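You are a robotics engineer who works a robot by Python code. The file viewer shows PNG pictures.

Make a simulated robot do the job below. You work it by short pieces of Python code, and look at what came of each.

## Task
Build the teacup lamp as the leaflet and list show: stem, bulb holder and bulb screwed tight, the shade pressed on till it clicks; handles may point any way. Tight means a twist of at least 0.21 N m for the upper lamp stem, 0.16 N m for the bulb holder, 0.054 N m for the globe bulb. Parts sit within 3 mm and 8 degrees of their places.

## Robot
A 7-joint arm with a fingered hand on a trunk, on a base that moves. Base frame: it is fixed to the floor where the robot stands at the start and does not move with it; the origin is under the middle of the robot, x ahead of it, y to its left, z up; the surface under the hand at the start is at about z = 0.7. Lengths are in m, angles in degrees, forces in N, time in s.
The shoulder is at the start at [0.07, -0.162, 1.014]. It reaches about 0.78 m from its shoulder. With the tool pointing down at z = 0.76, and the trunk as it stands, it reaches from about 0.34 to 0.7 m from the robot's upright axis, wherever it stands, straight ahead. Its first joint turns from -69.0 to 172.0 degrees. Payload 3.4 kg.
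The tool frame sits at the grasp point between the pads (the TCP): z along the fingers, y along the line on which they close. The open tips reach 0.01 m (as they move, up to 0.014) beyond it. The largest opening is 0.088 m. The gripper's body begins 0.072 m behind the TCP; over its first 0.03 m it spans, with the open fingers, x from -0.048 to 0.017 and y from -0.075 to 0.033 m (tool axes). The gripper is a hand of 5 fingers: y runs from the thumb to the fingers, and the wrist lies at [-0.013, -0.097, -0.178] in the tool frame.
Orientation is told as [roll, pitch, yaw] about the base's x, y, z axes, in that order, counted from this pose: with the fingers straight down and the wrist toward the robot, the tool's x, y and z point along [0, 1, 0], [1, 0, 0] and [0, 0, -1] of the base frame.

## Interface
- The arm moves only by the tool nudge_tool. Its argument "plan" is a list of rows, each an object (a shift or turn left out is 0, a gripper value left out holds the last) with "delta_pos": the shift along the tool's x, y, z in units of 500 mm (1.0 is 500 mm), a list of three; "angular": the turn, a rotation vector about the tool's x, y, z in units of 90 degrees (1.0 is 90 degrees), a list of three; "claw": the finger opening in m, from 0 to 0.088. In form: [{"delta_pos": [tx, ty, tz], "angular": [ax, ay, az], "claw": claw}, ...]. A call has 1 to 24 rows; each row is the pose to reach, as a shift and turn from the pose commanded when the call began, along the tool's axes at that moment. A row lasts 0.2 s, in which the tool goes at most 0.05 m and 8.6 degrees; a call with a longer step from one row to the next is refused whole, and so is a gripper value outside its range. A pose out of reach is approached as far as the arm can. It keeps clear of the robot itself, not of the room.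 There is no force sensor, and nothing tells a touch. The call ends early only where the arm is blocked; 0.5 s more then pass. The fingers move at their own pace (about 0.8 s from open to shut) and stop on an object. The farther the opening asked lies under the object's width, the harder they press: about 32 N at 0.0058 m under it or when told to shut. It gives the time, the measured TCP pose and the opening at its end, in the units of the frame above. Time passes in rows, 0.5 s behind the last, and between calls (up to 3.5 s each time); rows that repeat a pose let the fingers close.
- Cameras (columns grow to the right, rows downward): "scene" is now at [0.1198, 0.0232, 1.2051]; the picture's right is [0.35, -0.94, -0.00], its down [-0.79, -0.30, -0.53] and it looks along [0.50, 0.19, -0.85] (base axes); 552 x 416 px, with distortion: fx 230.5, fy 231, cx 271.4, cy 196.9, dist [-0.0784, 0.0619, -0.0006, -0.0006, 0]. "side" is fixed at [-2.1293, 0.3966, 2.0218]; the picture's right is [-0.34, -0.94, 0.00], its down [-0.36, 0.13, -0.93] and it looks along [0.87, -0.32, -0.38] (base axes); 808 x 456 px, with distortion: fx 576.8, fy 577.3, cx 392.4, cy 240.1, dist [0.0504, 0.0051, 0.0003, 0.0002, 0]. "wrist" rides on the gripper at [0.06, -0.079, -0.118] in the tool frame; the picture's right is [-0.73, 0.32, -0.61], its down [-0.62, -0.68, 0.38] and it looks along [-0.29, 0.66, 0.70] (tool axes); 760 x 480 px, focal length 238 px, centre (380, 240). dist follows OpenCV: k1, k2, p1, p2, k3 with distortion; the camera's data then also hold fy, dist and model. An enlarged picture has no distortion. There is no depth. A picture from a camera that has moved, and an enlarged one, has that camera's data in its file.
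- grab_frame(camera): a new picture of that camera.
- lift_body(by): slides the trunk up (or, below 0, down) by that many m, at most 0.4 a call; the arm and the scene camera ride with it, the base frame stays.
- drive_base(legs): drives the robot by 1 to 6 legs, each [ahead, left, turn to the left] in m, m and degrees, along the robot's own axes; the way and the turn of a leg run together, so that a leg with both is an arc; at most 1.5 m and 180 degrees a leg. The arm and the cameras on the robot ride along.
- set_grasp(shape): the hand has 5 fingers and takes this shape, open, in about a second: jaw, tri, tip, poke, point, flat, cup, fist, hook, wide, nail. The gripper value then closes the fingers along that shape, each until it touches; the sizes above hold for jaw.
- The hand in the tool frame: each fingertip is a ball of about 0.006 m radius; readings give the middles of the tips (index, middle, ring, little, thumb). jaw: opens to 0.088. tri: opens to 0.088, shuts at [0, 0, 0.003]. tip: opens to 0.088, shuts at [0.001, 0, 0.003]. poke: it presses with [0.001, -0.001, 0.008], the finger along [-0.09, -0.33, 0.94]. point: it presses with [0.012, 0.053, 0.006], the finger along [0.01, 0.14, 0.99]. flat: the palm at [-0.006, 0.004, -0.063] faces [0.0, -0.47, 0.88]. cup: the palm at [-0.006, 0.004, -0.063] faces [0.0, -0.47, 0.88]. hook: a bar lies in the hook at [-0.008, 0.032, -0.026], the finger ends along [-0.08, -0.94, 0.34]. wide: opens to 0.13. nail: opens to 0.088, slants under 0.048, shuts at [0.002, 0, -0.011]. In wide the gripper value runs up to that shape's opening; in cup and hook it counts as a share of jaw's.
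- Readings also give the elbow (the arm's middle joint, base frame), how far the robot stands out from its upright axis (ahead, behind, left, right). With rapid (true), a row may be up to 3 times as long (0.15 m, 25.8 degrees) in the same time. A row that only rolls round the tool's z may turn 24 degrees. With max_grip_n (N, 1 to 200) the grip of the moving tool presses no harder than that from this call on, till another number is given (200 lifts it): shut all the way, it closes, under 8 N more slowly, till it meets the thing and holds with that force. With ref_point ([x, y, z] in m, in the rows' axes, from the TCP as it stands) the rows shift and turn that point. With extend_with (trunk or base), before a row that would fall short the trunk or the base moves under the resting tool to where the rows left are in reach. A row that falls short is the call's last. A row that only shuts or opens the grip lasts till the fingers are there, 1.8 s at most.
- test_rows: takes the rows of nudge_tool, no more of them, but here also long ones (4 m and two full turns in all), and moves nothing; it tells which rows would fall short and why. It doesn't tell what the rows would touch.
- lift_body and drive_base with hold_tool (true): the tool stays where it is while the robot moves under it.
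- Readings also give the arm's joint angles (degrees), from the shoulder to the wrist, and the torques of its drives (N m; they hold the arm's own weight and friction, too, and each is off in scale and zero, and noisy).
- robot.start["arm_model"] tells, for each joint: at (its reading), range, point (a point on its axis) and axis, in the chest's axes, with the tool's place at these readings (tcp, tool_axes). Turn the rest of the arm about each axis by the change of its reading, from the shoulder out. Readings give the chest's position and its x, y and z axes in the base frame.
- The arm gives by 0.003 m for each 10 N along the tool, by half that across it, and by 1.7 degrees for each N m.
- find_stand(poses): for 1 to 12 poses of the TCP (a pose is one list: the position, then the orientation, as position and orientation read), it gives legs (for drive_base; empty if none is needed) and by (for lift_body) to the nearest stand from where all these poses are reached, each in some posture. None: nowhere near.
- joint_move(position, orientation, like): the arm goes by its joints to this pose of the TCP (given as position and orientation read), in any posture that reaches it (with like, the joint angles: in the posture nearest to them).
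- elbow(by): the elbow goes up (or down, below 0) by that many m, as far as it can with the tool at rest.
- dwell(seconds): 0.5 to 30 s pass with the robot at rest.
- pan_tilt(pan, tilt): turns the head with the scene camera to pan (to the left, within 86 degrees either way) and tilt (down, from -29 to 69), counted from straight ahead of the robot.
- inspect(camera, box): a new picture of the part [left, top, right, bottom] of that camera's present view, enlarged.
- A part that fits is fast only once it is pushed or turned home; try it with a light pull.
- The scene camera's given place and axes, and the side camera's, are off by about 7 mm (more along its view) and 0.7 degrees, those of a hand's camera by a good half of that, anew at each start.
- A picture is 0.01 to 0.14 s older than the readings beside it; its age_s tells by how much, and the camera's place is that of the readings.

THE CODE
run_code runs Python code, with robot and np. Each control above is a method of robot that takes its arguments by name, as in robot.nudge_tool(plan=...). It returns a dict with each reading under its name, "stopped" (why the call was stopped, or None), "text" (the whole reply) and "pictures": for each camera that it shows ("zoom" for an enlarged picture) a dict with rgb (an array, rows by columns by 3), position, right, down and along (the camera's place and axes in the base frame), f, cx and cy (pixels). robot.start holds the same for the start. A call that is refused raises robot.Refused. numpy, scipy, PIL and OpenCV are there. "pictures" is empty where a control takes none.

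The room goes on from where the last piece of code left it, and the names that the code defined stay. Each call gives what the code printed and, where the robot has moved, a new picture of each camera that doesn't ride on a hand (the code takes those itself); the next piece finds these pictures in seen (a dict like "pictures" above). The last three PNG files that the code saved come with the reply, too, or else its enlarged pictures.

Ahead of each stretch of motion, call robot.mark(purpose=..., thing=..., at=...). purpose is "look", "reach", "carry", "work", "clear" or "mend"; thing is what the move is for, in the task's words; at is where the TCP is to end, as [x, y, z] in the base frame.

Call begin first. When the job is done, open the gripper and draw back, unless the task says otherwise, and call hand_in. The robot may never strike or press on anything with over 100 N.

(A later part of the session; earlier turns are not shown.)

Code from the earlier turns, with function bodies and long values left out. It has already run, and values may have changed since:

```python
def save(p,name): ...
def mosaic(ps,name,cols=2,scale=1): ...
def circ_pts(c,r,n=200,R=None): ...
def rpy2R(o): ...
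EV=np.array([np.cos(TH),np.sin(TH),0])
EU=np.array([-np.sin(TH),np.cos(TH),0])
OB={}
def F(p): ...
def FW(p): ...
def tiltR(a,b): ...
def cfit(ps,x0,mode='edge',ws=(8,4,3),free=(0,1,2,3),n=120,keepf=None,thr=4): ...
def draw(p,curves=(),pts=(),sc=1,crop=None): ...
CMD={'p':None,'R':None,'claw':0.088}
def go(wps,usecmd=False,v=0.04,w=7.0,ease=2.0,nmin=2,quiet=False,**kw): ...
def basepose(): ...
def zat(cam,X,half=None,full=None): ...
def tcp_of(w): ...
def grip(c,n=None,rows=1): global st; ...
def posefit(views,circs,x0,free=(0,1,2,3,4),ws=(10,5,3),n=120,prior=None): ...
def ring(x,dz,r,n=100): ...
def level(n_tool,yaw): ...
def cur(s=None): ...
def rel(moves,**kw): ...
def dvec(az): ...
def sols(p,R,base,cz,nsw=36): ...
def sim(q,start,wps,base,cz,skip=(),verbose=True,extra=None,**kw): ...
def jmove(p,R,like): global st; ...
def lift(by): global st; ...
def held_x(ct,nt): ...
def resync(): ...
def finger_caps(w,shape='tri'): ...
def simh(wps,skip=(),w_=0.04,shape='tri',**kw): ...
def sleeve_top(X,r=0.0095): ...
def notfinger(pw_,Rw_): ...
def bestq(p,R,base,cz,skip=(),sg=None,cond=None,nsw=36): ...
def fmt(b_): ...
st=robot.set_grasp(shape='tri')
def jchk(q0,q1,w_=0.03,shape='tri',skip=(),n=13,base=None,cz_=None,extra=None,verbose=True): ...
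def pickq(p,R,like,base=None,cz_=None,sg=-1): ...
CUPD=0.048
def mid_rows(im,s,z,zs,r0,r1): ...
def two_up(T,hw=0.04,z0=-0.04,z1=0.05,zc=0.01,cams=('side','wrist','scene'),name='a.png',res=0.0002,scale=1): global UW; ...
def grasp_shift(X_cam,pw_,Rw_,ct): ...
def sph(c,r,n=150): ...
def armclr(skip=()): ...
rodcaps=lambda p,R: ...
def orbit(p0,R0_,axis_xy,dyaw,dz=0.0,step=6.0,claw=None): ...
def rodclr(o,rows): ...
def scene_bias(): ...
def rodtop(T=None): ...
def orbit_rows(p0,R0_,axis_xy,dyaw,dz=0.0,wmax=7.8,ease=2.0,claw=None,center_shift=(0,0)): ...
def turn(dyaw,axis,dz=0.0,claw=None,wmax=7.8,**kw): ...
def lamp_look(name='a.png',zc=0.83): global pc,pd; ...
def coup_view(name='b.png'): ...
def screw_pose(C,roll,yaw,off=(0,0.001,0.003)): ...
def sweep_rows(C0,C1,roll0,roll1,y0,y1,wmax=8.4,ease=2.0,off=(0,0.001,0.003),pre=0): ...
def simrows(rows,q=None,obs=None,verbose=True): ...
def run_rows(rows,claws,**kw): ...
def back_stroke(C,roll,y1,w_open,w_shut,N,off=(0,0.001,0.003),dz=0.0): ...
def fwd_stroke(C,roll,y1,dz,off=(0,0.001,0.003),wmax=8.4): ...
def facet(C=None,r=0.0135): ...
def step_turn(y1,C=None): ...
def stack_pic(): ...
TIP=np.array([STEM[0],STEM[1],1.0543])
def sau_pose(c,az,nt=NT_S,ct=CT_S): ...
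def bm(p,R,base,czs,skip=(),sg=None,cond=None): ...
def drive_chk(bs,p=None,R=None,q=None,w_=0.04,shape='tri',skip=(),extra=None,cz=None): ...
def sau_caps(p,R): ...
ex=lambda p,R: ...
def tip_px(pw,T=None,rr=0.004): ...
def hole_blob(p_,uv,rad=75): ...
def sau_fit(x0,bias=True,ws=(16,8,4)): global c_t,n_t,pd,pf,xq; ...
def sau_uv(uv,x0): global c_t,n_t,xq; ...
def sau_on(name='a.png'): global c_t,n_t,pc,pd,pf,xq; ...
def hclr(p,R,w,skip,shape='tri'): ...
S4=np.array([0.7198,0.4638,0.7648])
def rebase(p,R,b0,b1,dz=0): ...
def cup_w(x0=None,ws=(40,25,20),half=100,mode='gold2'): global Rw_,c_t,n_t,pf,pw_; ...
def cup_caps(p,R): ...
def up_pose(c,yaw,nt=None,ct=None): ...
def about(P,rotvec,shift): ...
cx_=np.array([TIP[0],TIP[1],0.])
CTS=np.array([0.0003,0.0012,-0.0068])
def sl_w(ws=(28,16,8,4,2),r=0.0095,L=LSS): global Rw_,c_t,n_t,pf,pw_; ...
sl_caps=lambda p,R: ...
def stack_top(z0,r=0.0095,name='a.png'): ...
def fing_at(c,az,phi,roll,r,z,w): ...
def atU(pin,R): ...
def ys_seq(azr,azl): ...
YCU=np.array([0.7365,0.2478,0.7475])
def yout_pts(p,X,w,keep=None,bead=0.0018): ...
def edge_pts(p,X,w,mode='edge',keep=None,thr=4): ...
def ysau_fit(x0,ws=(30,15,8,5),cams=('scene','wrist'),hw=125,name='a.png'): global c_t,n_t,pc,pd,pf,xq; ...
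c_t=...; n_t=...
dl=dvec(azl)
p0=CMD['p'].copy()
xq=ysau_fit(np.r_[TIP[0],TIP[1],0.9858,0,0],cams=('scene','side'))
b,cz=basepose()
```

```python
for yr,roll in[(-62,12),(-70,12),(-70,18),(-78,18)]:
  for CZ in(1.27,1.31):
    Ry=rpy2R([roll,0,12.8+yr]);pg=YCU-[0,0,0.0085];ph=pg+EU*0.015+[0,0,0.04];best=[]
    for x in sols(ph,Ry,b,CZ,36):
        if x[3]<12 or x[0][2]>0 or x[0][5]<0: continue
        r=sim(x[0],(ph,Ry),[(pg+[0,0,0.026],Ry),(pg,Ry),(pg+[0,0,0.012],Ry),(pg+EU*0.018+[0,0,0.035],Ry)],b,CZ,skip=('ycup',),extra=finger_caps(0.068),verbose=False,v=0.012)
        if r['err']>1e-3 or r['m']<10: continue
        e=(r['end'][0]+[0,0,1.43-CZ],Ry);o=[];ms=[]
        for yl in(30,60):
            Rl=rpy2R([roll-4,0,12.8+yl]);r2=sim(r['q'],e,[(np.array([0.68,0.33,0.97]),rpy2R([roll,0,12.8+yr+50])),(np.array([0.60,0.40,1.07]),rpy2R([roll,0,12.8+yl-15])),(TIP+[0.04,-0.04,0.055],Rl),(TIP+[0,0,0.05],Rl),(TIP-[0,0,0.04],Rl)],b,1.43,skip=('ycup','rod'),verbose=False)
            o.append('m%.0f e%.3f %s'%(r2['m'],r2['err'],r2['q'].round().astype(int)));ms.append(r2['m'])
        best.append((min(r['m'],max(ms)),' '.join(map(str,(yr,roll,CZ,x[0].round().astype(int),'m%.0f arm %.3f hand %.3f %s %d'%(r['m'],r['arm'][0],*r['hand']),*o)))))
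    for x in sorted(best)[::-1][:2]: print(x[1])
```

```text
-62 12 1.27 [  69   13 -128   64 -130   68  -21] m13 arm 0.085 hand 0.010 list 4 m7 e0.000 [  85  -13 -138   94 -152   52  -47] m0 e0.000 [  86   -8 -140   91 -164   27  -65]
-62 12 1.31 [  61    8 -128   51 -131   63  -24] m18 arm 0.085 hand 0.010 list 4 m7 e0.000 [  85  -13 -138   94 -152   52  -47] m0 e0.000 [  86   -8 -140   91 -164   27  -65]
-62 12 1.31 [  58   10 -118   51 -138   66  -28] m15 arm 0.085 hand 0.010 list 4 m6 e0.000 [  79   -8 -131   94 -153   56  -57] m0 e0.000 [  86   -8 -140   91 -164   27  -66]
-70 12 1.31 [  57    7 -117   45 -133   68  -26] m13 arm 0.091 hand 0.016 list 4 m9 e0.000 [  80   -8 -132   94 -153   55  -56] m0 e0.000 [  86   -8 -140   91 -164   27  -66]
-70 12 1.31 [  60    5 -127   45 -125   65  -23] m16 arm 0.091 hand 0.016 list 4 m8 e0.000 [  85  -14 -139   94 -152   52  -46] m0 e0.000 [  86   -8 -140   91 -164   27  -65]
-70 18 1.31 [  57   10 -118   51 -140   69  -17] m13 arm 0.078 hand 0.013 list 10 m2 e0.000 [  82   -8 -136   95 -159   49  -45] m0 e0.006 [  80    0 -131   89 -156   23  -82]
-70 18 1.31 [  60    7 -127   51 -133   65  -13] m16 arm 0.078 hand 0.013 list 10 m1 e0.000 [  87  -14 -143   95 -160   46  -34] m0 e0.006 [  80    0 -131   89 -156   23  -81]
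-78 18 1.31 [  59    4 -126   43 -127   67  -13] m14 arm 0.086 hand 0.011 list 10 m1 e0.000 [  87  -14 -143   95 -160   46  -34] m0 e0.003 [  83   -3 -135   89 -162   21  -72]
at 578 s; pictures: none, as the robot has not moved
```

```python
CZ=1.305;yr=-66;Ry=rpy2R([9,0,12.8+yr]);pg=YCU-[0,0,0.0085];ph=pg+EU*0.035-EV*0.02+[0,0,0.055];dz=cz-CZ
for x in sols(ph,Ry,b,CZ,72):
    if x[3]<10 or x[0][2]>0 or x[0][5]>0: continue
    r=sim(x[0],(ph,Ry),[(pg+[0,0,0.026],Ry),(pg,Ry),(pg+[0,0,0.012],Ry),(pg+EU*0.018+[0,0,0.035],Ry)],b,CZ,skip=('ycup',),extra=finger_caps(0.068),verbose=False,v=0.012)
    e=(r['end'][0]+[0,0,1.43-CZ],Ry);o=[]
    for yl in(45,65):
        Rl=rpy2R([7,0,12.8+yl]);r2=sim(r['q'],e,[(np.array([0.68,0.33,0.95]),rpy2R([9,0,12.8+yr+60])),(np.array([0.60,0.40,1.07]),rpy2R([9,0,12.8+yl-10])),(TIP+[0.04,-0.04,0.055],Rl),(TIP+[0,0,0.05],Rl),(TIP-[0,0,0.04],Rl)],b,1.43,skip=('ycup','rod'),verbose=False)
        o.append('m%.0f e%.3f %s'%(r2['m'],r2['err'],r2['q'].round().astype(int)))
    print(x[0].round().astype(int),'m%.0f arm %.3f hand %.3f'%(r['m'],r['arm'][0],r['hand'][0]),jchk(st['joint angles'],x[0],w_=0.025,verbose=False),*o)
qh=pickq(ph,Ry,[58,10,-118,55,42,-66,148],cz_=CZ,sg=-1);print(qh.round());jchk(st['joint angles'],qh,w_=0.025)
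```

```text
[  68    4 -136   56   62  -67  160] m11 arm 0.094 hand 0.014 [0.0118 0.1312] m2 e0.000 [  89  -15 -145   93   20  -39  133] m1 e0.000 [  90  -12 -146   90    7  -22  126]
[  66    6 -131   56   58  -69  159] m12 arm 0.094 hand 0.014 [0.0149 0.1329] m3 e0.000 [  88  -13 -143   93   21  -40  129] m2 e0.000 [  89  -11 -145   90    9  -22  123]
[  59.   10. -112.   56.   43.  -77.  152.]
0.0 [0.507 0.374 0.995] [ -26.   81. -101.] hand 0.055 ysauL arm 0.155 leaflet
0.08 [0.526 0.396 1.003] [ -81.   66. -173.] hand 0.032 ysauL arm 0.155 leaflet
0.17 [0.552 0.413 1.006] [-82.  46. 168.] hand 0.026 ysauL arm 0.156 leaflet
0.25 [0.582 0.421 1.001] [-75.  26. 153.] hand 0.026 ysauL arm 0.159 leaflet
0.33 [0.611 0.423 0.991] [-65.   9. 137.] hand 0.037 ysauL arm 0.162 leaflet
0.42 [0.639 0.419 0.978] [-52.  -5. 118.] hand 0.060 ysauL arm 0.164 ysauL
0.5 [0.663 0.409 0.963] [-37. -14.  95.] hand 0.088 ysauL arm 0.157 ysauL
0.58 [0.683 0.395 0.948] [-21. -17.  69.] hand 0.093 ysauL arm 0.151 ysauL
0.67 [0.699 0.378 0.935] [ -8. -15.  43.] hand 0.077 wall arm 0.146 ysauL
0.75 [0.711 0.356 0.924] [  1. -10.  18.] hand 0.064 wall arm 0.142 ysauL
0.83 [0.717 0.331 0.917] [ 6. -4. -6.] hand 0.062 wall arm 0.139 ysauL
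0.92 [0.717 0.304 0.914] [  8.  -1. -30.] hand 0.073 wall arm 0.137 ysauL
1.0 [0.71  0.277 0.917] [  9.  -0. -53.] hand 0.060 list arm 0.137 ysauL
at 578 s; pictures: none, as the robot has not moved
```

```python
for yr in(-42,-34,-27,36,45):
    print(yr,[(roll,'%.3f %s %d'%min(hclr(YCU+[0,0,z],rpy2R([roll,0,12.8+yr]),0.068,('ycup','table','board')) for z in(-0.0085,0.02,0.06,0.12))) for roll in(-18,-10,-3)])
    for roll in(-10,):
        print('     ',[(CZ,fmt(bestq(YCU+[0,0,0.02],rpy2R([roll,0,12.8+yr]),b,CZ,('ycup',),sg=-1))) for CZ in(1.26,1.31)])
```

```text
-42 [(-18, '0.024 list 13'), (-10, '0.018 list 4'), (-3, '0.010 list 4')]
      [(1.26, 'm13 [  68   10 -128   55   58  -68  121] ez1.13'), (1.31, 'm20 [  58    3 -127   33   59  -60  113] ez1.13')]
-34 [(-18, '0.024 list 13'), (-10, '0.019 list 4'), (-3, '0.011 list 4')]
      [(1.26, 'm16 [  69   12 -128   60   52  -65  120] ez1.13'), (1.31, 'm20 [  57    8 -118   42   45  -61  111] ez1.13')]
-27 [(-18, '0.024 list 13'), (-10, '0.019 list 13'), (-3, '0.011 list 4')]
      [(1.26, 'm18 [  70   14 -129   64   47  -63  118] ez1.14'), (1.31, 'm22 [  58   11 -118   47   40  -59  110] ez1.13')]
36 [(-18, '0.020 shade 2'), (-10, '0.014 list 1'), (-3, '0.002 list 1')]
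      [(1.26, 'm48 [ 50  37 -90  76  22 -33  47] ez1.09'), (1.31, 'm54 [ 45  31 -90  62  19 -25  48] ez1.11')]
45 [(-18, '0.017 shade 2'), (-10, '0.009 list 1'), (-3, '-0.003 list 1')]
      [(1.26, 'm55 [ 50  38 -91  74  31 -26  32] ez1.09'), (1.31, 'm54 [ 46  31 -91  60  31 -18  29] ez1.12')]
at 578 s; pictures: none, as the robot has not moved
```

```python
CZ=1.30;YY=12.8+39;Ry=rpy2R([-15,0,YY]);pg=YCU-[0,0,0.0085]-Ry[:,2]*[1,1,0]*0.003;ph=pg+EU*0.012+[0,0,0.10];dz=cz-CZ
qh=pickq(ph,Ry,[50,40,-92,80,22,-35,48],cz_=CZ,sg=-1);print(qh.round());jchk(st['joint angles'],qh,w_=0.025)
r=sim(qh,(ph,Ry),[(pg+[0,0,0.026],Ry),(pg,Ry),(pg+[0,0,0.012],Ry),(pg+EU*0.012+[0,0,0.05],Ry)],b,CZ,skip=('ycup','table'),extra=finger_caps(0.068),v=0.012)
for yl in(55,70):
    Rl=rpy2R([-10,0,12.8+yl]);sim(r['q'],(r['end'][0]+[0,0,1.43-CZ],Ry),[(np.array([0.62,0.37,1.07]),rpy2R([-12,0,12.8+yl-8])),(TIP+[0.04,-0.04,0.055],Rl),(TIP+[0,0,0.05],Rl),(TIP-[0,0,0.04],Rl)],b,1.43,skip=('ycup','rod'))
```

```text
[ 52.  38. -90.  84.  19. -41.  45.]
0.0 [0.507 0.374 0.995] [ -26.   81. -101.] hand 0.055 ysauL arm 0.155 leaflet
0.08 [0.525 0.385 1.01 ] [ -78.   74. -164.] hand 0.045 ysauL arm 0.162 leaflet
0.17 [0.548 0.393 1.023] [-88.  62. 175.] hand 0.047 ysauL arm 0.169 leaflet
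0.25 [0.575 0.397 1.033] [-88.  50. 163.] hand 0.059 ysauL arm 0.176 leaflet
0.33 [0.606 0.396 1.038] [-84.  37. 153.] hand 0.073 ysauL arm 0.183 leaflet
0.42 [0.637 0.39  1.039] [-79.  26. 143.] hand 0.091 ysauL arm 0.191 leaflet
0.5 [0.666 0.379 1.036] [-73.  16. 133.] hand 0.113 ysauL arm 0.199 leaflet
0.58 [0.692 0.364 1.029] [-65.   7. 121.] hand 0.106 wall arm 0.192 wall
0.67 [0.714 0.346 1.018] [-55.   0. 109.] hand 0.092 wall arm 0.184 wall
0.75 [0.729 0.325 1.006] [-45.  -4.  95.] hand 0.076 wall arm 0.176 wall
0.83 [0.738 0.302 0.992] [-34.  -6.  80.] hand 0.069 wall arm 0.168 wall
0.92 [0.739 0.28  0.979] [-24.  -4.  66.] hand 0.067 wall arm 0.160 wall
1.0 [0.734 0.259 0.967] [-15.   0.  52.] hand 0.066 wall arm 0.151 wall
q [ 47  33 -90  72  14 -34  47] margin 40 err 0.000 |q6|min 25 dq 4 ez 1.09 arm 0.068 list hand 0.022 list rows 15
q [ 48   3 -93  92  13 -70  51] margin 1 err 0.000 |q6|min 34 dq 8 ez 1.22 arm 0.156 wall hand 0.071 wall rows 15
q [ 55   6 -99  93  22 -57  42] margin 14 err 0.000 |q6|min 34 dq 7 ez 1.25 arm 0.155 wall hand 0.071 wall rows 15
at 578 s; pictures: none, as the robot has not moved
```

```python
robot.mark(purpose="reach",thing="yellow cup",at=[float(x) for x in pg])
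jmove(ph+[0,0,dz],Ry,qh);lift(-dz);resync()
wps=[(pg+EU*0.004+[0,0,0.06],Ry,0.068),(pg+[0,0,0.026],Ry,0.068,0.015)];r=simh(wps,skip=('ycup',),w_=0.068,v=0.02)
if r['m']>10 and r['hand'][0]>0.01:
    go(wps,usecmd=True,v=0.02);print(armclr())
    zw=zat('wrist',YCU,half=110);pf=FW(zw);pw_,Rw_=tcp_of(zw);nf=notfinger(pw_,Rw_);pc=F(zat('scene',YCU,half=30))
    x=cfit([pf],list(YCU)+[0.0273],'yout',(25,12,6),free=(0,1),keepf=lambda p_,X,c:nf(p_,X)&((X-c[:3])@((c[:3]-p_['position'])*[1,1,0])>0));print(x[:3],x[:3]-YCU,cfit.err,'in tool',Rw_.T@(x[:3]-pw_));print(st['fingertips'])
    mosaic([draw(pf,[circ_pts(x[:3],0.0273)]),draw(pc,[circ_pts(YCU,0.0273)])],'a.png')
```

```text
t 580.6 pos [0.7325, 0.2596, 0.9672] rpy [-14.8, 0.1, 51.6] w 0.0253 q [48.8, 37.9, -85.6, 84.4, 19.0, -42.5, 42.3] elbow [0.5645, -0.0155, 1.2609] chest z 1.4288 stopped None
err [ 0.1 -0.2  0.5] [ 0.09  0.17 -0.22]
t 582.7 pos [0.7332, 0.2607, 0.8395] rpy [-15.0, -0.1, 51.9] w 0.0253 q [49.6, 38.0, -86.5, 84.7, 19.1, -42.6, 42.8] elbow [0.5629, -0.0118, 1.1317] chest z 1.3022 stopped None
q [ 43  31 -86  65  13 -29  45] margin 40 err 0.000 |q6|min 29 dq 4 ez 1.10 arm 0.074 list hand 0.025 list rows 7
t 585.2 pos [0.7367, 0.2469, 0.7657] rpy [-15.0, -0.1, 51.9] w 0.0674 q [42.2, 31.5, -84.9, 66.4, 12.5, -29.8, 43.8] elbow [0.5415, 0.0125, 1.0966] chest z 1.3023 stopped None
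  rows 7 err mm [ 0.7 -1.4 -0.1] deg [ 0.06 -0.07  0.03]
(np.float64(0.07699495123732703), 'list', 1)
[0.737  0.2483 0.7475] [0.0005 0.0005 0.    ] (0.20482834788472593, 60) in tool [0.0049 0.0014 0.0159]
[[0.0078, 0.0394, 0.0041], [-0.0069, 0.0401, 0.0024], [-0.0212, -0.0056, -0.0477], [-0.03, -0.007, -0.0517], [0.0, -0.0411, 0.0017]]
at 585 s; pictures: scene, side, a.png
```

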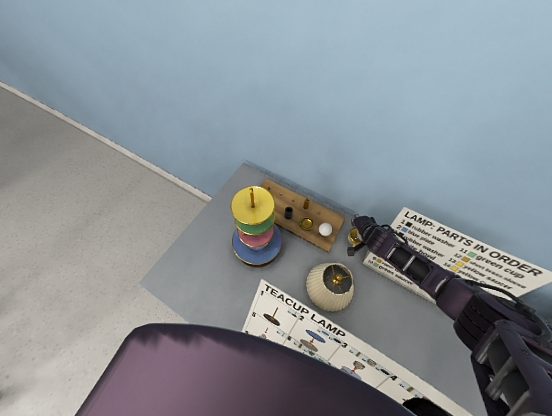

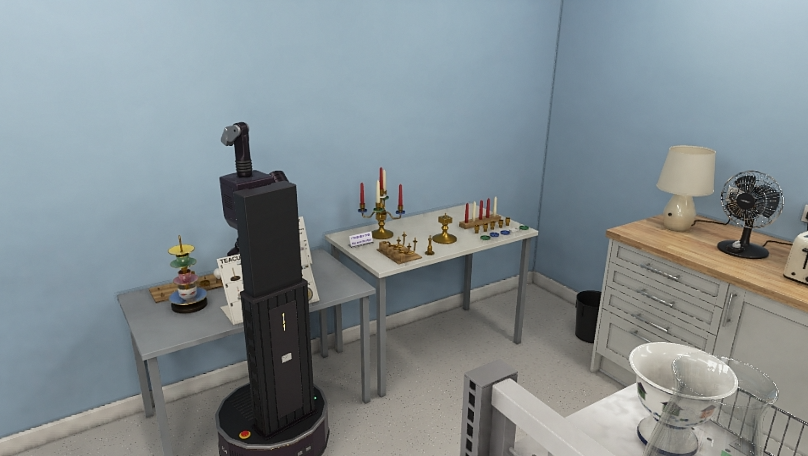

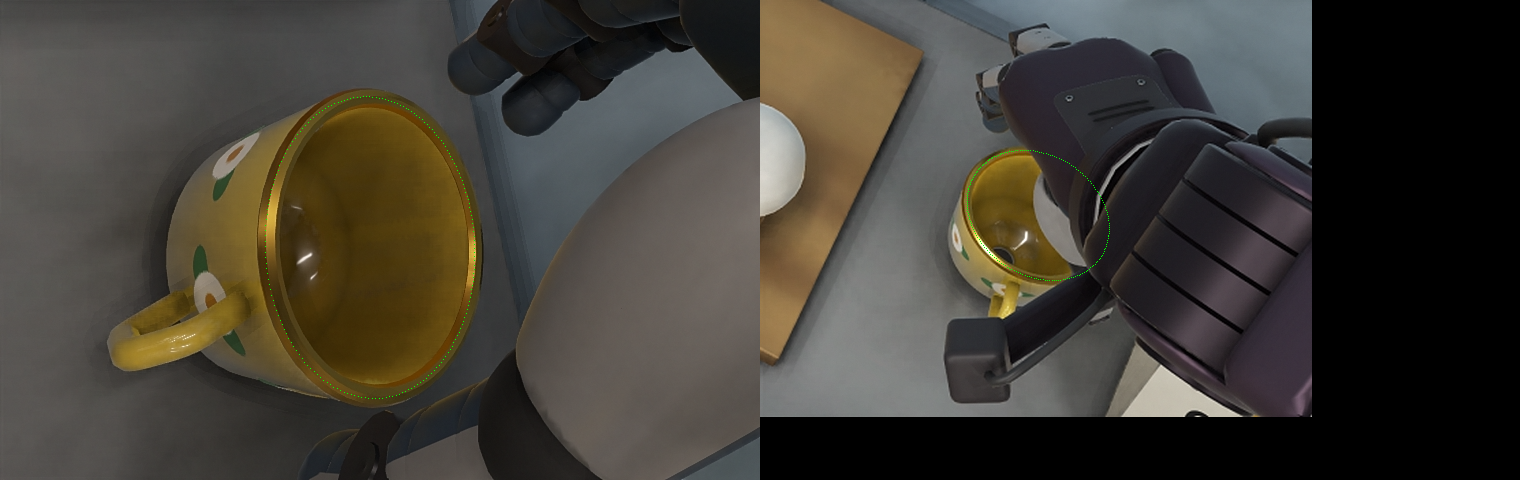

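```python
pg2=pg+Ry[:,1]*0.0008+[0,0.0005,0]
go([(pg2,Ry)],usecmd=True,v=0.012);grip(0.047,13)
robot.mark(purpose="carry",thing="yellow cup",at=[float(TIP[0]),float(TIP[1]),1.016])
c_t=Ry.T@(x[:3]-cur()[0]);n_t=Ry.T@np.array([0,0,1.]);print(c_t)
rel([[0,0,0.015],EU*0.014+[0,0,0.06]],v=0.02)
def ycup_w(ws=(24,12,6),half=105):
    global pf,c_t,n_t,pw_,Rw_
    x0=held_x(c_t,n_t);zw=zat('wrist',x0[:3]-[0,0,0.014],half=half);pf=FW(zw);pw_,Rw_=tcp_of(zw);nf=notfinger(pw_,Rw_);x0[:3]+=pw_-cur()[0]
    side=lambda p_,X,c:(X-c)@((c-p_['position'])*[1,1,0])/np.linalg.norm((c-p_['position'])[:2])
    x=posefit([pf],[(None,0,0.0273,'yout',lambda p_,X,c:nf(p_,X)&(side(p_,X,c)>-0.006))],x0,ws=ws,free=(0,1,2))
    x=posefit([pf],[(None,0,0.0273,'yout',lambda p_,X,c:nf(p_,X)&(side(p_,X,c)>-0.006))],x,ws=(8,5))
    c_t=Rw_.T@(x[:3]-pw_);n_t=Rw_.T@tiltR(*x[3:])[:,2];print('cup',x[:3],'tilt',np.degrees(x[3:]).round(1),posefit.err,'c_t',c_t,'n_t',n_t,np.array(st['fingertips'])[[0,1,4]].tolist());return x
c0_,n0_=c_t.copy(),n_t.copy();xc=ycup_w();pc=F(zat('scene',xc[:3],half=30));cv=[ring(xc,0,0.0273),ring(xc,-0.0435,0.0052,24),ring(xc,-0.048,0.0145,40)]
mosaic([draw(pf,cv),draw(pc,cv)],'a.png')
```

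```text
t 586.6 pos [0.7361, 0.2486, 0.7374] rpy [-14.9, -0.1, 51.9] w 0.0674 q [40.3, 27.2, -84.0, 57.2, 10.7, -24.5, 43.9] elbow [0.5317, 0.0297, 1.0798] chest z 1.3023 stopped None
  rows 5 err mm [ 0.2 -0.6 -1. ] deg [0.12 0.01 0.03]
grip w 0.0473 tips [[0.0076, 0.0294, 0.0028], [-0.0069, 0.0291, 0.0027], [-0.0205, -0.0055, -0.051], [-0.0297, -0.0072, -0.056], [0.0002, -0.0312, 0.0037]] stopped None
[-0.0032 -0.0004 -0.0094]
t 589.7 pos [0.7326, 0.2611, 0.7988] rpy [-14.9, -0.1, 51.8] w 0.0483 q [45.7, 33.7, -86.0, 75.0, 15.3, -36.6, 43.7] elbow [0.5568, 0.0054, 1.1144] chest z 1.3027 stopped None
  rows 6 err mm [ 0.2 -1.8 -0.2] deg [0.11 0.07 0.01]
cup [0.7872 0.2761 0.7744] tilt [-12.9   1.5] (0.0, 5) c_t [-0.0251  0.0443  0.0318] n_t [-0.1363  0.1914 -0.972 ] [[0.008, 0.0294, 0.0036], [-0.0088, 0.0293, 0.0037], [0.0006, -0.0328, 0.0024]]
at 590 s; pictures: scene, side, a.png
```

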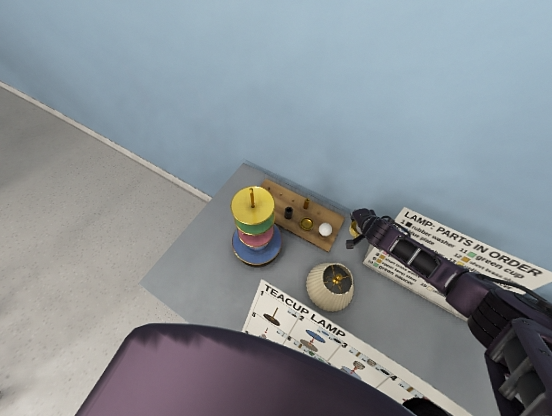

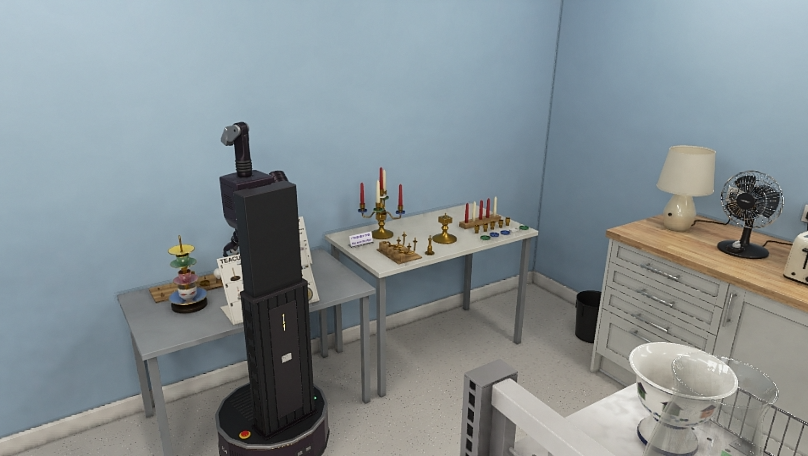

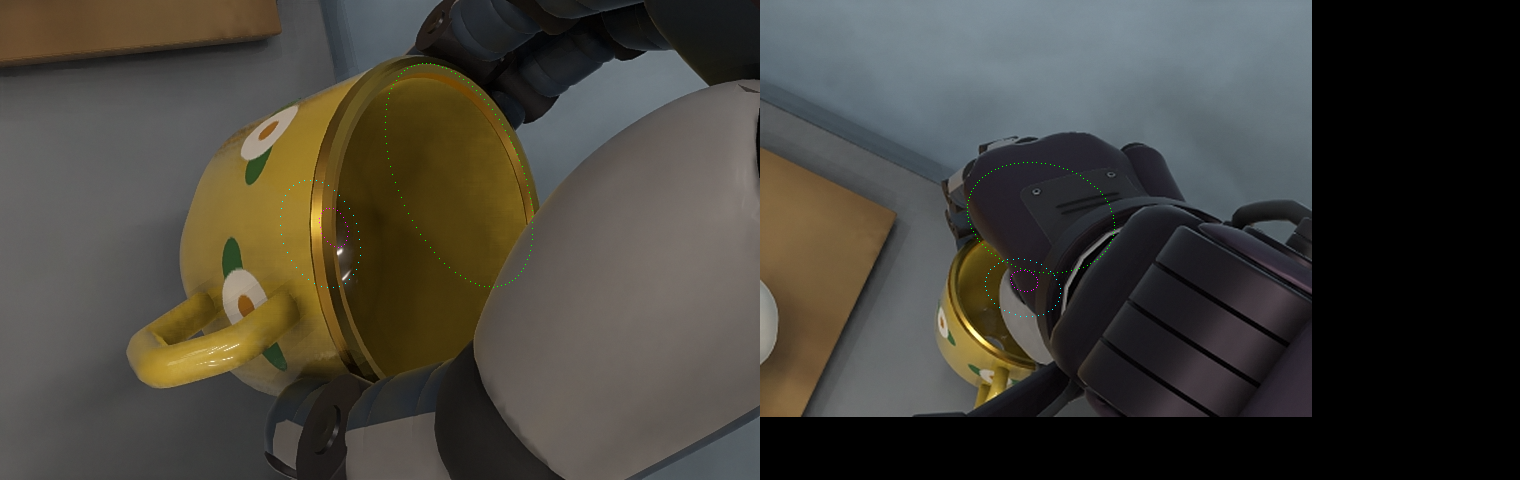

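```python
OB.pop('ycup',None);n_t=np.array([-0.19,0,-0.982]);c_t=np.array([-0.0024,-0.0008,-0.0098])
b,cz=basepose();lift(1.43-cz);YW=12.8+80
tg=up_pose(TIP+[0,0,CUPD+0.012],YW);p0=CMD['p']
wps=[(np.array([0.62,0.37,1.075]),level(n_t,YW-10)),(tg[0]+[0.04,-0.035,0.008],tg[1]),tg+(None,0.025)]
b,cz=basepose();r=sim(st['joint angles'],(CMD['p'],CMD['R']),wps,b,cz,extra=lambda p,R:finger_caps(0.047)(p,R)+cup_caps(p,R)[:2])
if r['m']>10 and r['hand'][0]>0.006:
    go(wps,usecmd=True);two_up(TIP,hw=0.045,z0=-0.03,z1=0.08,zc=0.03)
```

```text
t 591.9 pos [0.7336, 0.2613, 0.9248] rpy [-14.9, -0.1, 51.9] w 0.0474 q [46.0, 33.6, -86.8, 74.8, 15.2, -36.3, 44.4] elbow [0.5538, 0.0022, 1.2387] chest z 1.4292 stopped None
q [ 66   8 -95 105  36 -61  33] margin 20 err 0.000 |q6|min 36 dq 7 ez 1.24 arm 0.154 wall hand 0.012 rod rows 13
t 595.0 pos [0.4816, 0.4907, 1.1037] rpy [-10.7, -0.2, 92.8] w 0.048 q [65.5, 8.4, -94.7, 105.5, 35.8, -61.7, 32.8] elbow [0.5762, 0.1558, 1.298] chest z 1.4289 stopped None
  rows 13 err mm [-0.1 -0.2 -0.5] deg [0.22 0.27 0.03]
side l [ 0.04 -1.  ] elev 20.3
wrist l [ 0.7  -0.71] elev 54.4
scene l [ 0.78 -0.63] elev 61.5
at 595 s; pictures: scene, side, a.png
```

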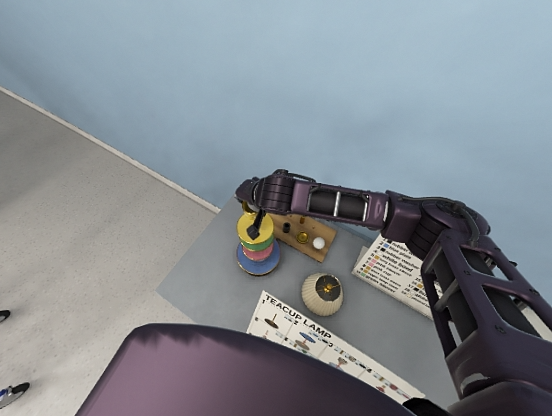

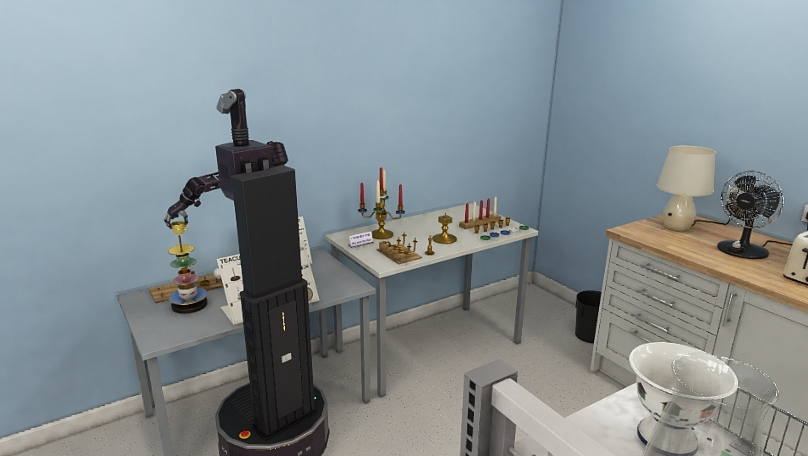

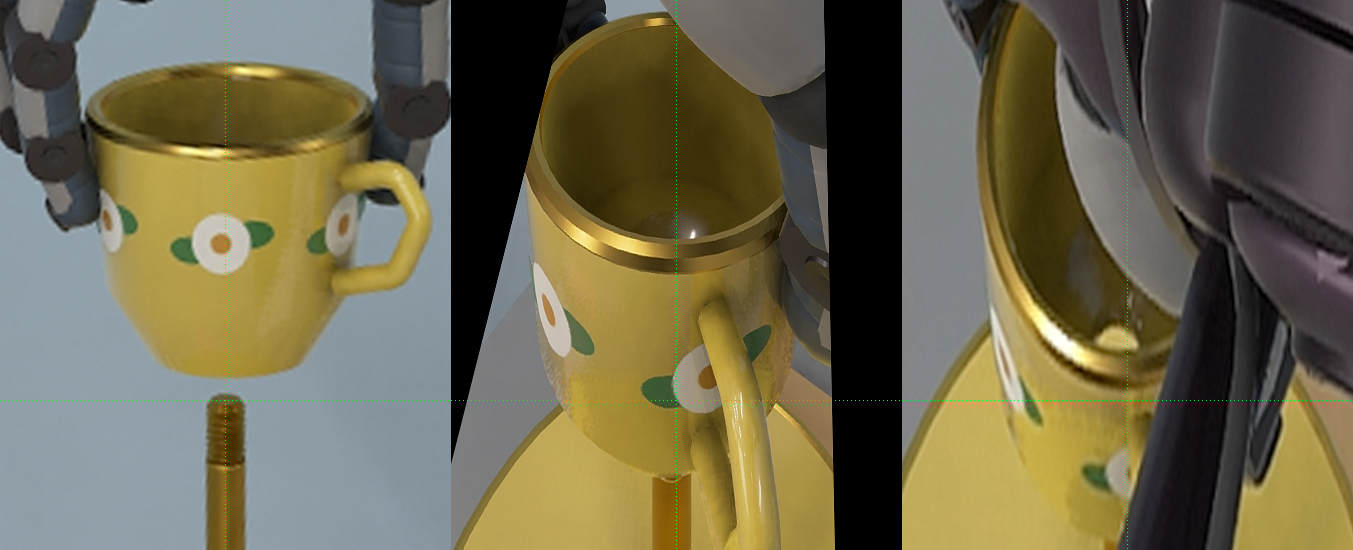

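```python
rel([[0.003,0.0009,-0.0075]],v=0.004)
two_up(TIP,hw=0.035,z0=-0.035,z1=0.05,zc=0.012,res=0.00015)
im,s,z,l,_=UW['side'];print(mid_rows(im,s,z,[0.004,0.008,0.012,-0.02],0.002,0.028))
im,s,z,l,_=UW['wrist'];print(mid_rows(im,s,z,[-0.005,0.0,0.004,0.008],0.012,0.03),mid_rows(im,s,z,[-0.028,-0.032],0.002,0.007))
```

```text
t 597.4 pos [0.485, 0.4914, 1.0946] rpy [-11.0, 0.1, 92.8] w 0.048 q [65.0, 8.3, -95.1, 104.1, 35.5, -60.8, 32.1] elbow [0.5806, 0.1564, 1.296] chest z 1.4289 stopped None
  rows 5 err mm [ 0.5 -0.3 -0.9] deg [-0.06 -0.07  0.03]
side l [ 0.04 -1.  ] elev 20.3
wrist l [ 0.71 -0.7 ] elev 54.0
scene l [ 0.78 -0.63] elev 61.5
[[  4.    0.1  15.9]
 [  8.    0.2  18.7]
 [ 12.    0.2  21.4]
 [-20.    0.1   3.9]]
[[-5.  -6.  20.2]
 [ 0.  -1.9 18.6]
 [ 4.  -2.2 17.8]
 [ 8.  -2.1 16.1]] [[-28.   -1.1   3.9]
 [-32.   -1.    3.8]]
at 597 s; pictures: scene, side, a.png
```

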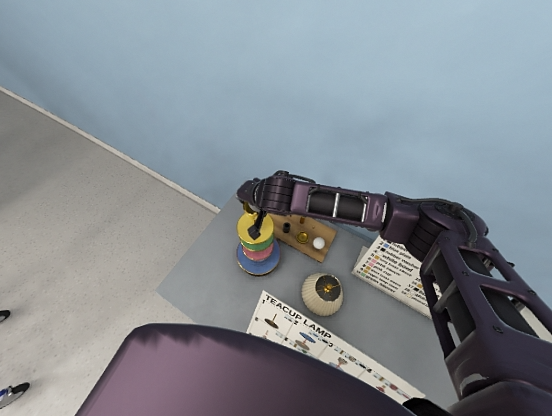

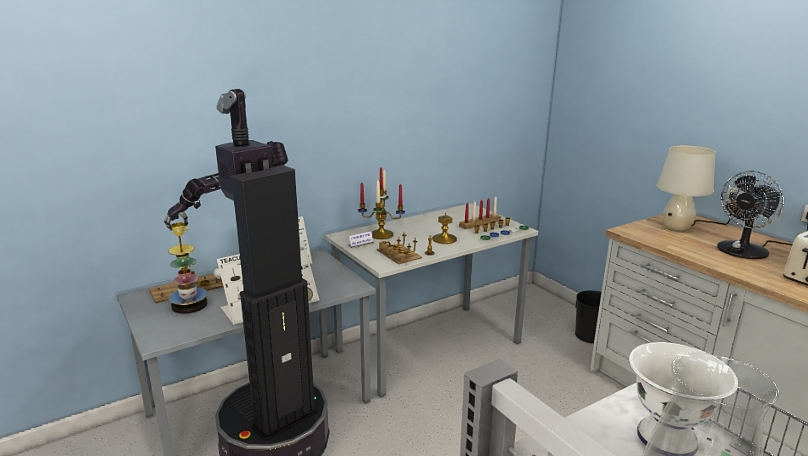

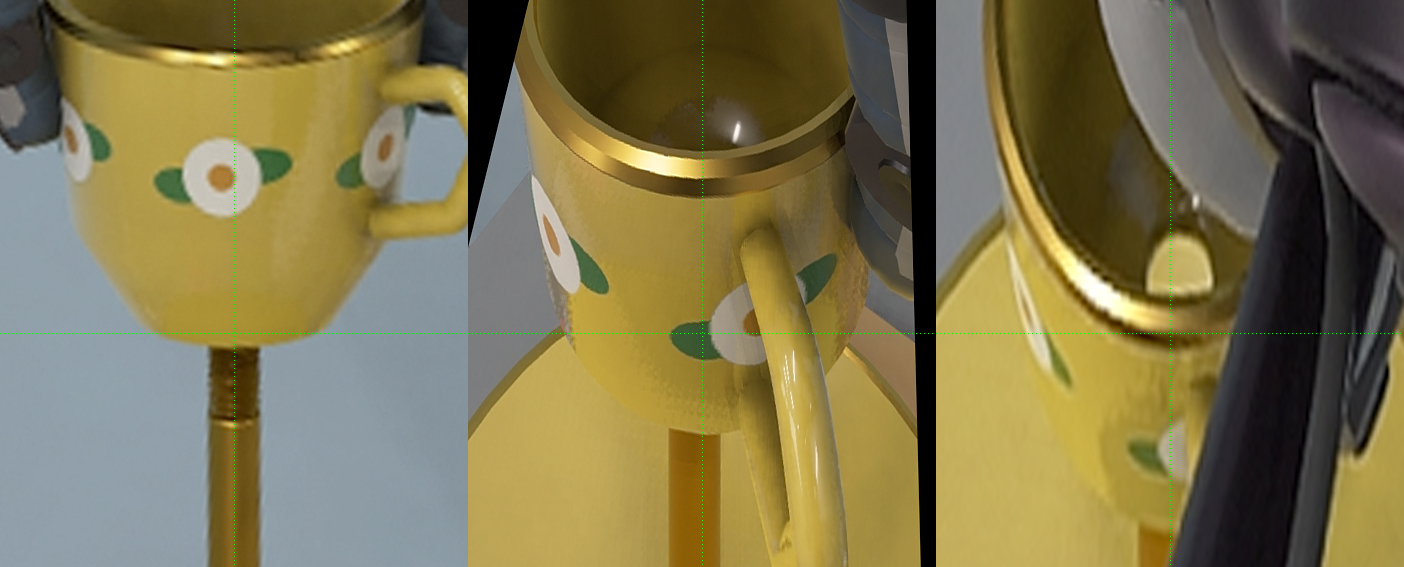

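```python
rel([[-0.0021,0,-0.0004],[-0.0021,0,-0.018]],v=0.004)
two_up(TIP,hw=0.045,z0=-0.06,z1=0.05,zc=0.0);print(st['joint torques'],st['fingertips'])
```

```text
t 599.3 pos [0.4828, 0.4895, 1.0766] rpy [-11.0, 0.1, 92.8] w 0.0477 q [62.7, 8.1, -96.2, 102.4, 33.0, -59.3, 32.1] elbow [0.5735, 0.1563, 1.2803] chest z 1.4289 stopped None
  rows 7 err mm [ 0.2 -1.9 -1.4] deg [-0.03 -0.03 -0.05]
side l [ 0.04 -1.  ] elev 20.3
wrist l [ 0.7  -0.71] elev 49.2
scene l [ 0.78 -0.63] elev 61.5
[13.08, -3.61, 4.64, 1.99, -0.33, 0.39, 0.23] [[0.0068, 0.029, 0.0037], [-0.0075, 0.0292, 0.0032], [-0.0207, -0.0051, -0.0502], [-0.03, -0.0068, -0.0565], [-0.0002, -0.0317, 0.0024]]
at 599 s; pictures: scene, side, a.png
```

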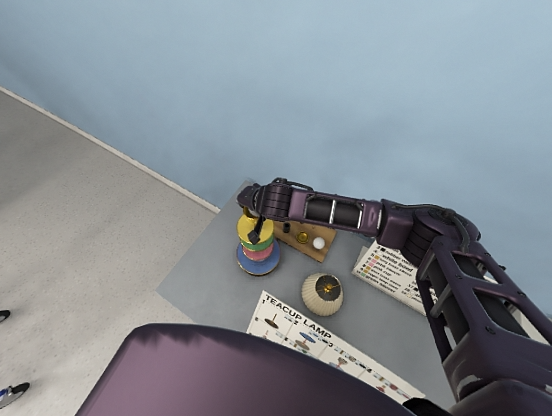

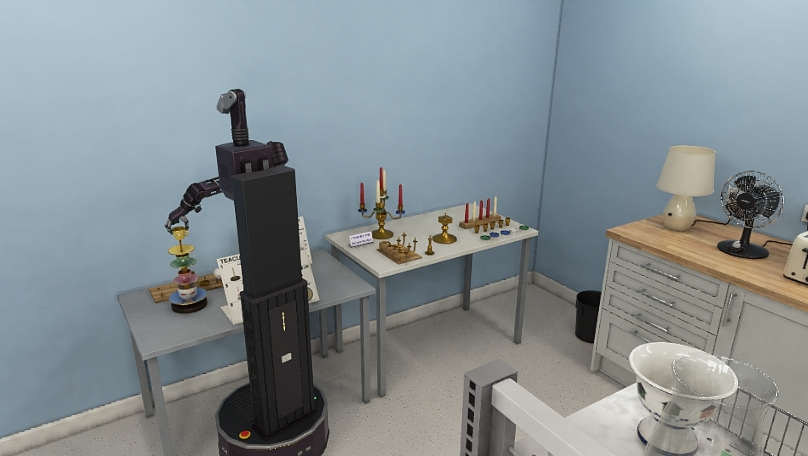

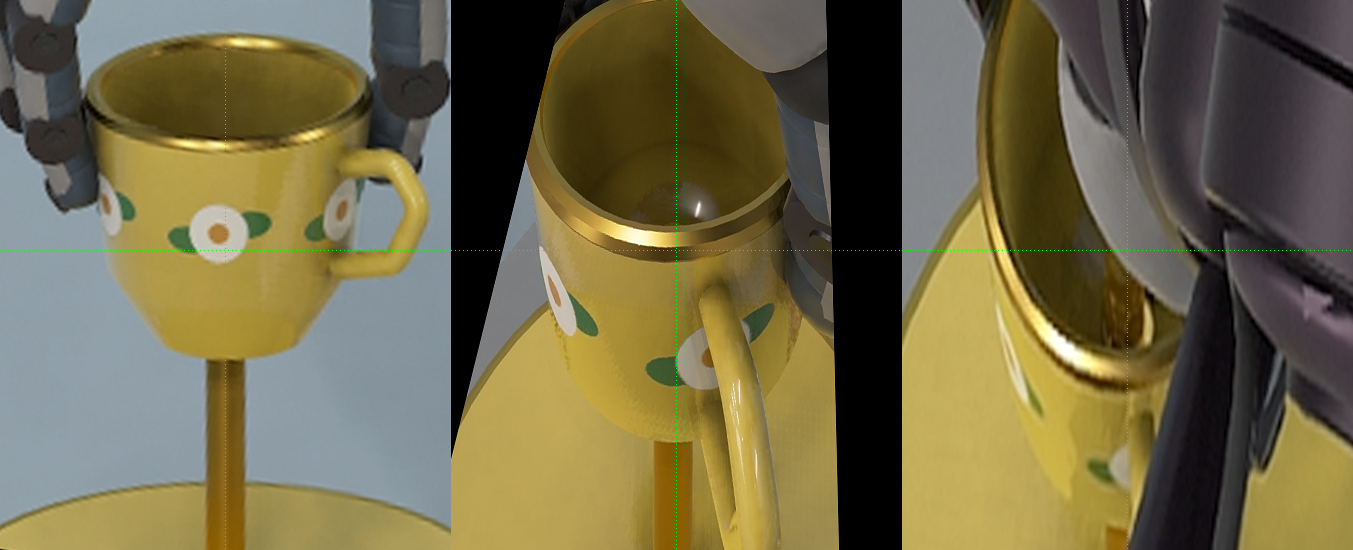

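```python
hole=np.array([TIP[0],TIP[1],1.040]);p1,R1=about(hole,dvec(YW)*3.0,[0,0.0008,0])
wps=[(p1+[0,0,-0.02],R1,None,0.012),(p1+[0,0,-0.05],R1,None,0.016),(p1+[0,0,-0.0605],R1,None,0.004)]
r=simh(wps,skip=('stem','lamp'),w_=0.047)
go(wps,usecmd=True);two_up(np.array([TIP[0],TIP[1],1.024]),hw=0.065,z0=-0.07,z1=0.05,zc=0.0,res=0.00025,cams=('side','wrist'));print(st['joint torques'],hclr(*cur(),0.068,('stem','lamp')))
```

```text
q [ 57   7 -98  91  32 -49  29] margin 23 err 0.000 |q6|min 49 dq 2 ez 1.26 arm 0.126 rod hand 0.012 rod rows 9
t 601.8 pos [0.4851, 0.4922, 1.017] rpy [-8.0, 0.0, 92.7] w 0.0477 q [56.5, 7.6, -97.9, 92.2, 31.5, -49.5, 28.5] elbow [0.5584, 0.1489, 1.2519] chest z 1.4289 stopped None
  rows 9 err mm [ 0.3 -1.4 -0.9] deg [ 0.   -0.02 -0.09]
side l [ 0.04 -1.  ] elev 20.9
wrist l [ 0.74 -0.68] elev 43.9
[13.44, -3.8, 4.33, 2.42, -0.31, 0.45, 0.22] (np.float64(0.0121560701063925), 'rod', 11)
at 602 s; pictures: scene, side, a.png
```

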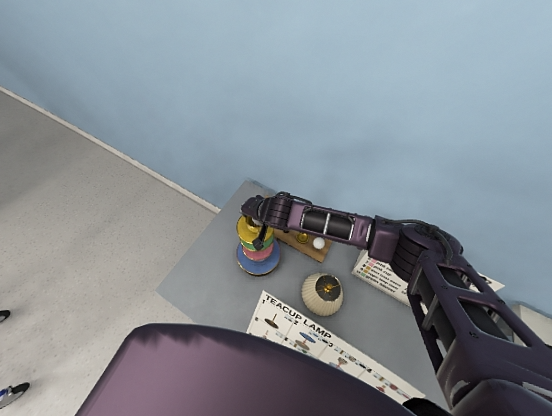

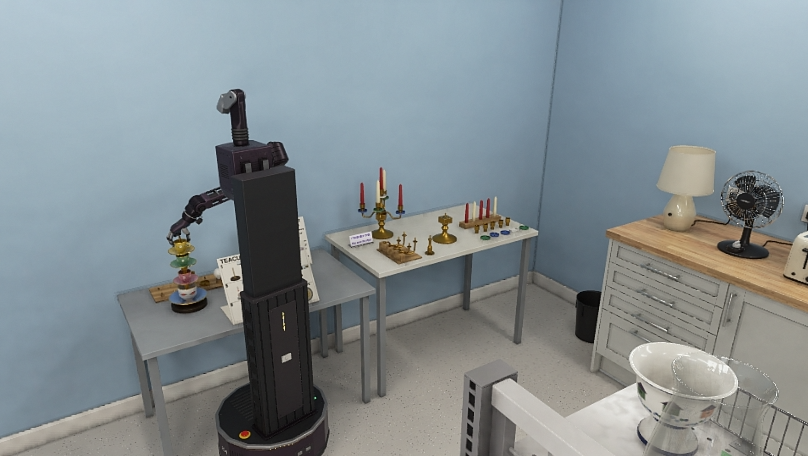

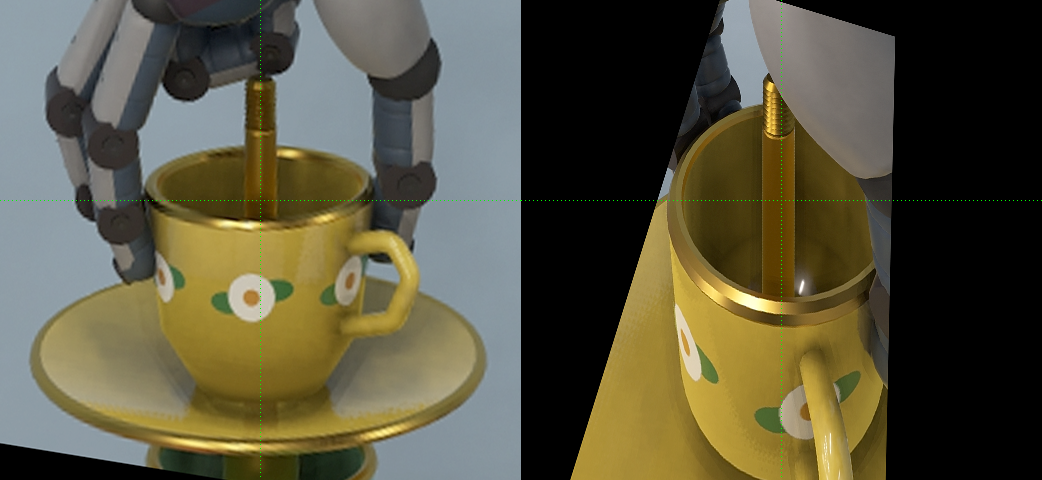

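```python
rel([[0,0,-0.0014]],v=0.002,ease=1,nmin=1);p0=CMD['p'].copy()
robot.mark(purpose="clear",thing="yellow cup",at=[float(x) for x in p0+[0.04,0,0.06]])
grip(0.069,13)
wps=[(p0+[0.001,0,0.028],None,None,0.018),(p0+[0.04,-0.003,0.058],rpy2R([-3,0,YW-8]),None,0.025)];r=simh(wps,skip=('stem','lamp'),w_=0.069)
go(wps,usecmd=True);stack_top(1.024,0.0273)
```

```text
t 602.5 pos [0.4842, 0.4919, 1.0158] rpy [-8.0, 0.0, 92.7] w 0.0477 q [56.4, 7.6, -98.0, 92.1, 31.3, -49.4, 28.5] elbow [0.556, 0.1494, 1.2507] chest z 1.4289 stopped None
  rows 2 err mm [-0.2 -1.1 -0.9] deg [ 0.06 -0.07 -0.09]
grip w 0.0703 tips [[0.0088, 0.0411, 0.0043], [-0.008, 0.0403, 0.0031], [-0.0209, -0.0051, -0.0483], [-0.0309, -0.0062, -0.0542], [0.0002, -0.0424, 0.0017]] stopped None
q [ 63  11 -92  95  42 -53  30] margin 28 err 0.000 |q6|min 49 dq 3 ez 1.26 arm 0.128 rod hand 0.013 rod rows 6
t 605.6 pos [0.5252, 0.4911, 1.0738] rpy [-3.0, 0.1, 84.7] w 0.0698 q [63.2, 11.2, -92.6, 95.4, 42.1, -53.4, 31.2] elbow [0.5783, 0.1413, 1.2903] chest z 1.4287 stopped None
  rows 6 err mm [ 0.1  0.1 -0.7] deg [-0.12  0.   -0.12]
at 606 s; pictures: scene, side, a.png
```

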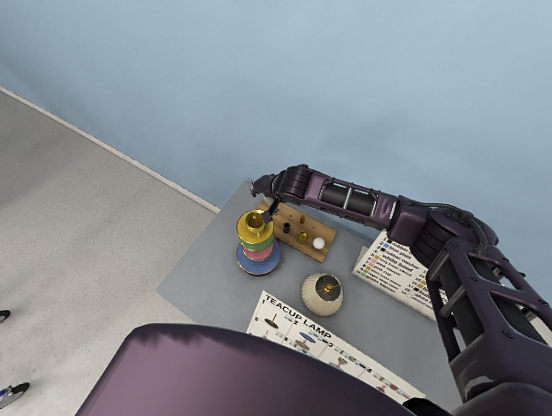

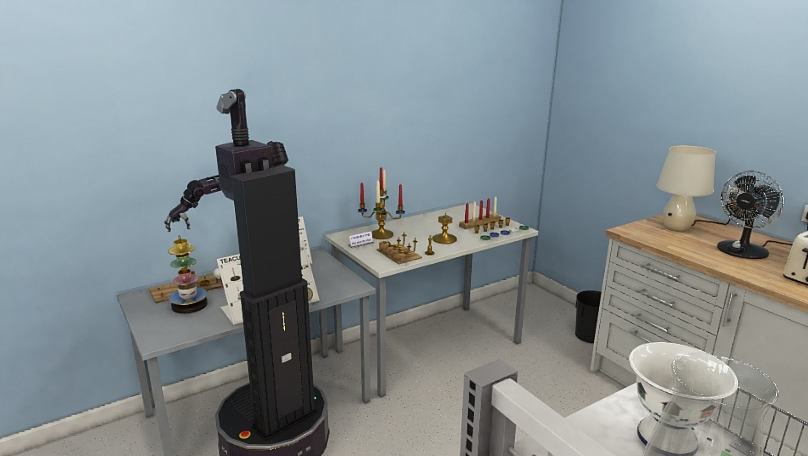

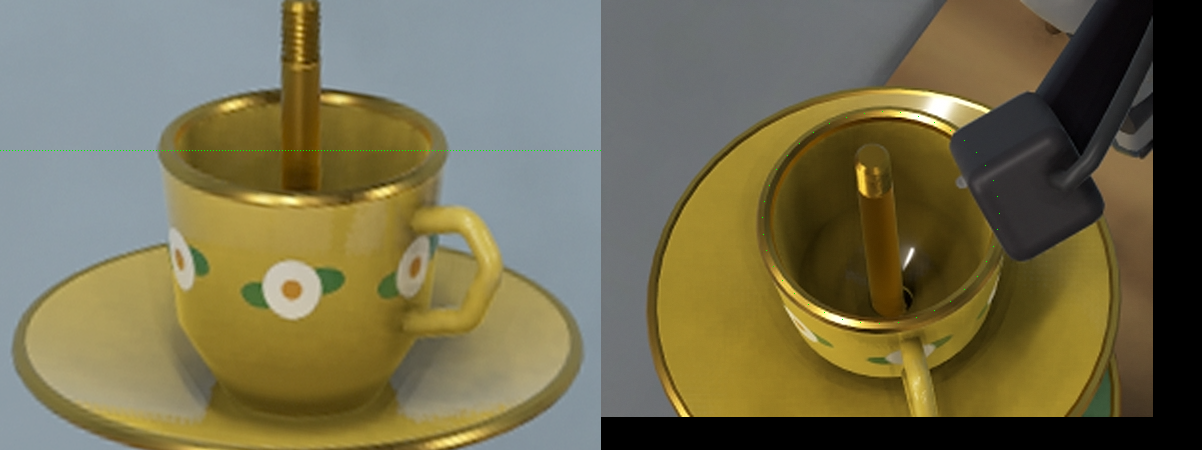

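```python
hd=dvec(-115)
OB['ycupL']=np.vstack([circ_pts(cx_+[0,0,z],0.0295,30) for z in(1.0,1.015,1.026)]+[np.array([cx_+hd*r_+[0,0,z] for r_ in(0.035,0.043,0.049) for z in(0.998,1.01,1.02)])])
b,cz=basepose();CZ=1.20;YS=12.8+38;Rs=rpy2R([2,0,YS]);pg=S4-Rs@CTS;ph=pg+[0,0,0.028];dz=cz-CZ
wps=[(np.array([0.62,0.475,1.06]),rpy2R([0,0,(84+YS)/2]),0.052),(ph+[0,0,dz],Rs,0.038)]
r=simh(wps,w_=0.06,skip=('stem','lamp'));r2=sim(r['q'],(ph,Rs),[(pg,Rs),(pg+[0,0,0.05],Rs)],b,CZ,skip=('s4',),extra=finger_caps(0.036))
robot.mark(purpose="reach",thing="short brass sleeve",at=[float(x) for x in pg])
if min(r['m'],r2['m'])>10 and r['hand'][0]>0.01 and r2['arm'][0]>0.03:
    go(wps,usecmd=True);lift(-dz);print(armclr())
    x,pf,pw_,Rw_=sleeve_top(S4);sh=grasp_shift(x[:3],pw_,Rw_,CTS);print(x[:3],x[:3]-S4,cfit.err,'shift',sh*1e3)
    save({'rgb':draw(pf,[circ_pts(x[:3],0.0095)])},'a.png')
```

```text
q [ 60   9 -85  54  48 -39  31] margin 28 err 0.000 |q6|min 39 dq 9 ez 1.28 arm 0.089 wall hand 0.020 wall rows 8
q [ 62  11 -84  59  48 -42  33] margin 31 err 0.000 |q6|min 38 dq 4 ez 1.05 arm 0.084 leaflet hand 0.022 wall rows 4
t 608.5 pos [0.7184, 0.4623, 1.0125] rpy [2.0, -0.1, 51.0] w 0.0372 q [59.8, 9.3, -84.4, 56.0, 47.2, -39.6, 31.7] elbow [0.5702, 0.1491, 1.2729] chest z 1.4289 stopped None
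  rows 8 err mm [-0.1 -0.4 -2. ] deg [ 0.13 -0.04  0.17]
t 611.9 pos [0.7177, 0.4622, 0.7852] rpy [2.0, -0.1, 51.0] w 0.0372 q [60.3, 9.5, -85.6, 56.4, 47.5, -39.3, 32.6] elbow [0.5712, 0.1463, 1.0484] chest z 1.1991 stopped None
(np.float64(0.08674211783708469), 'leaflet', 0)
[0.7198 0.4643 0.7633] [-0.      0.0005 -0.0015] (0.0934566184775011, 120) shift [  1.6744   0.3268 -28.5324]
at 612 s; pictures: scene, side, a.png
```

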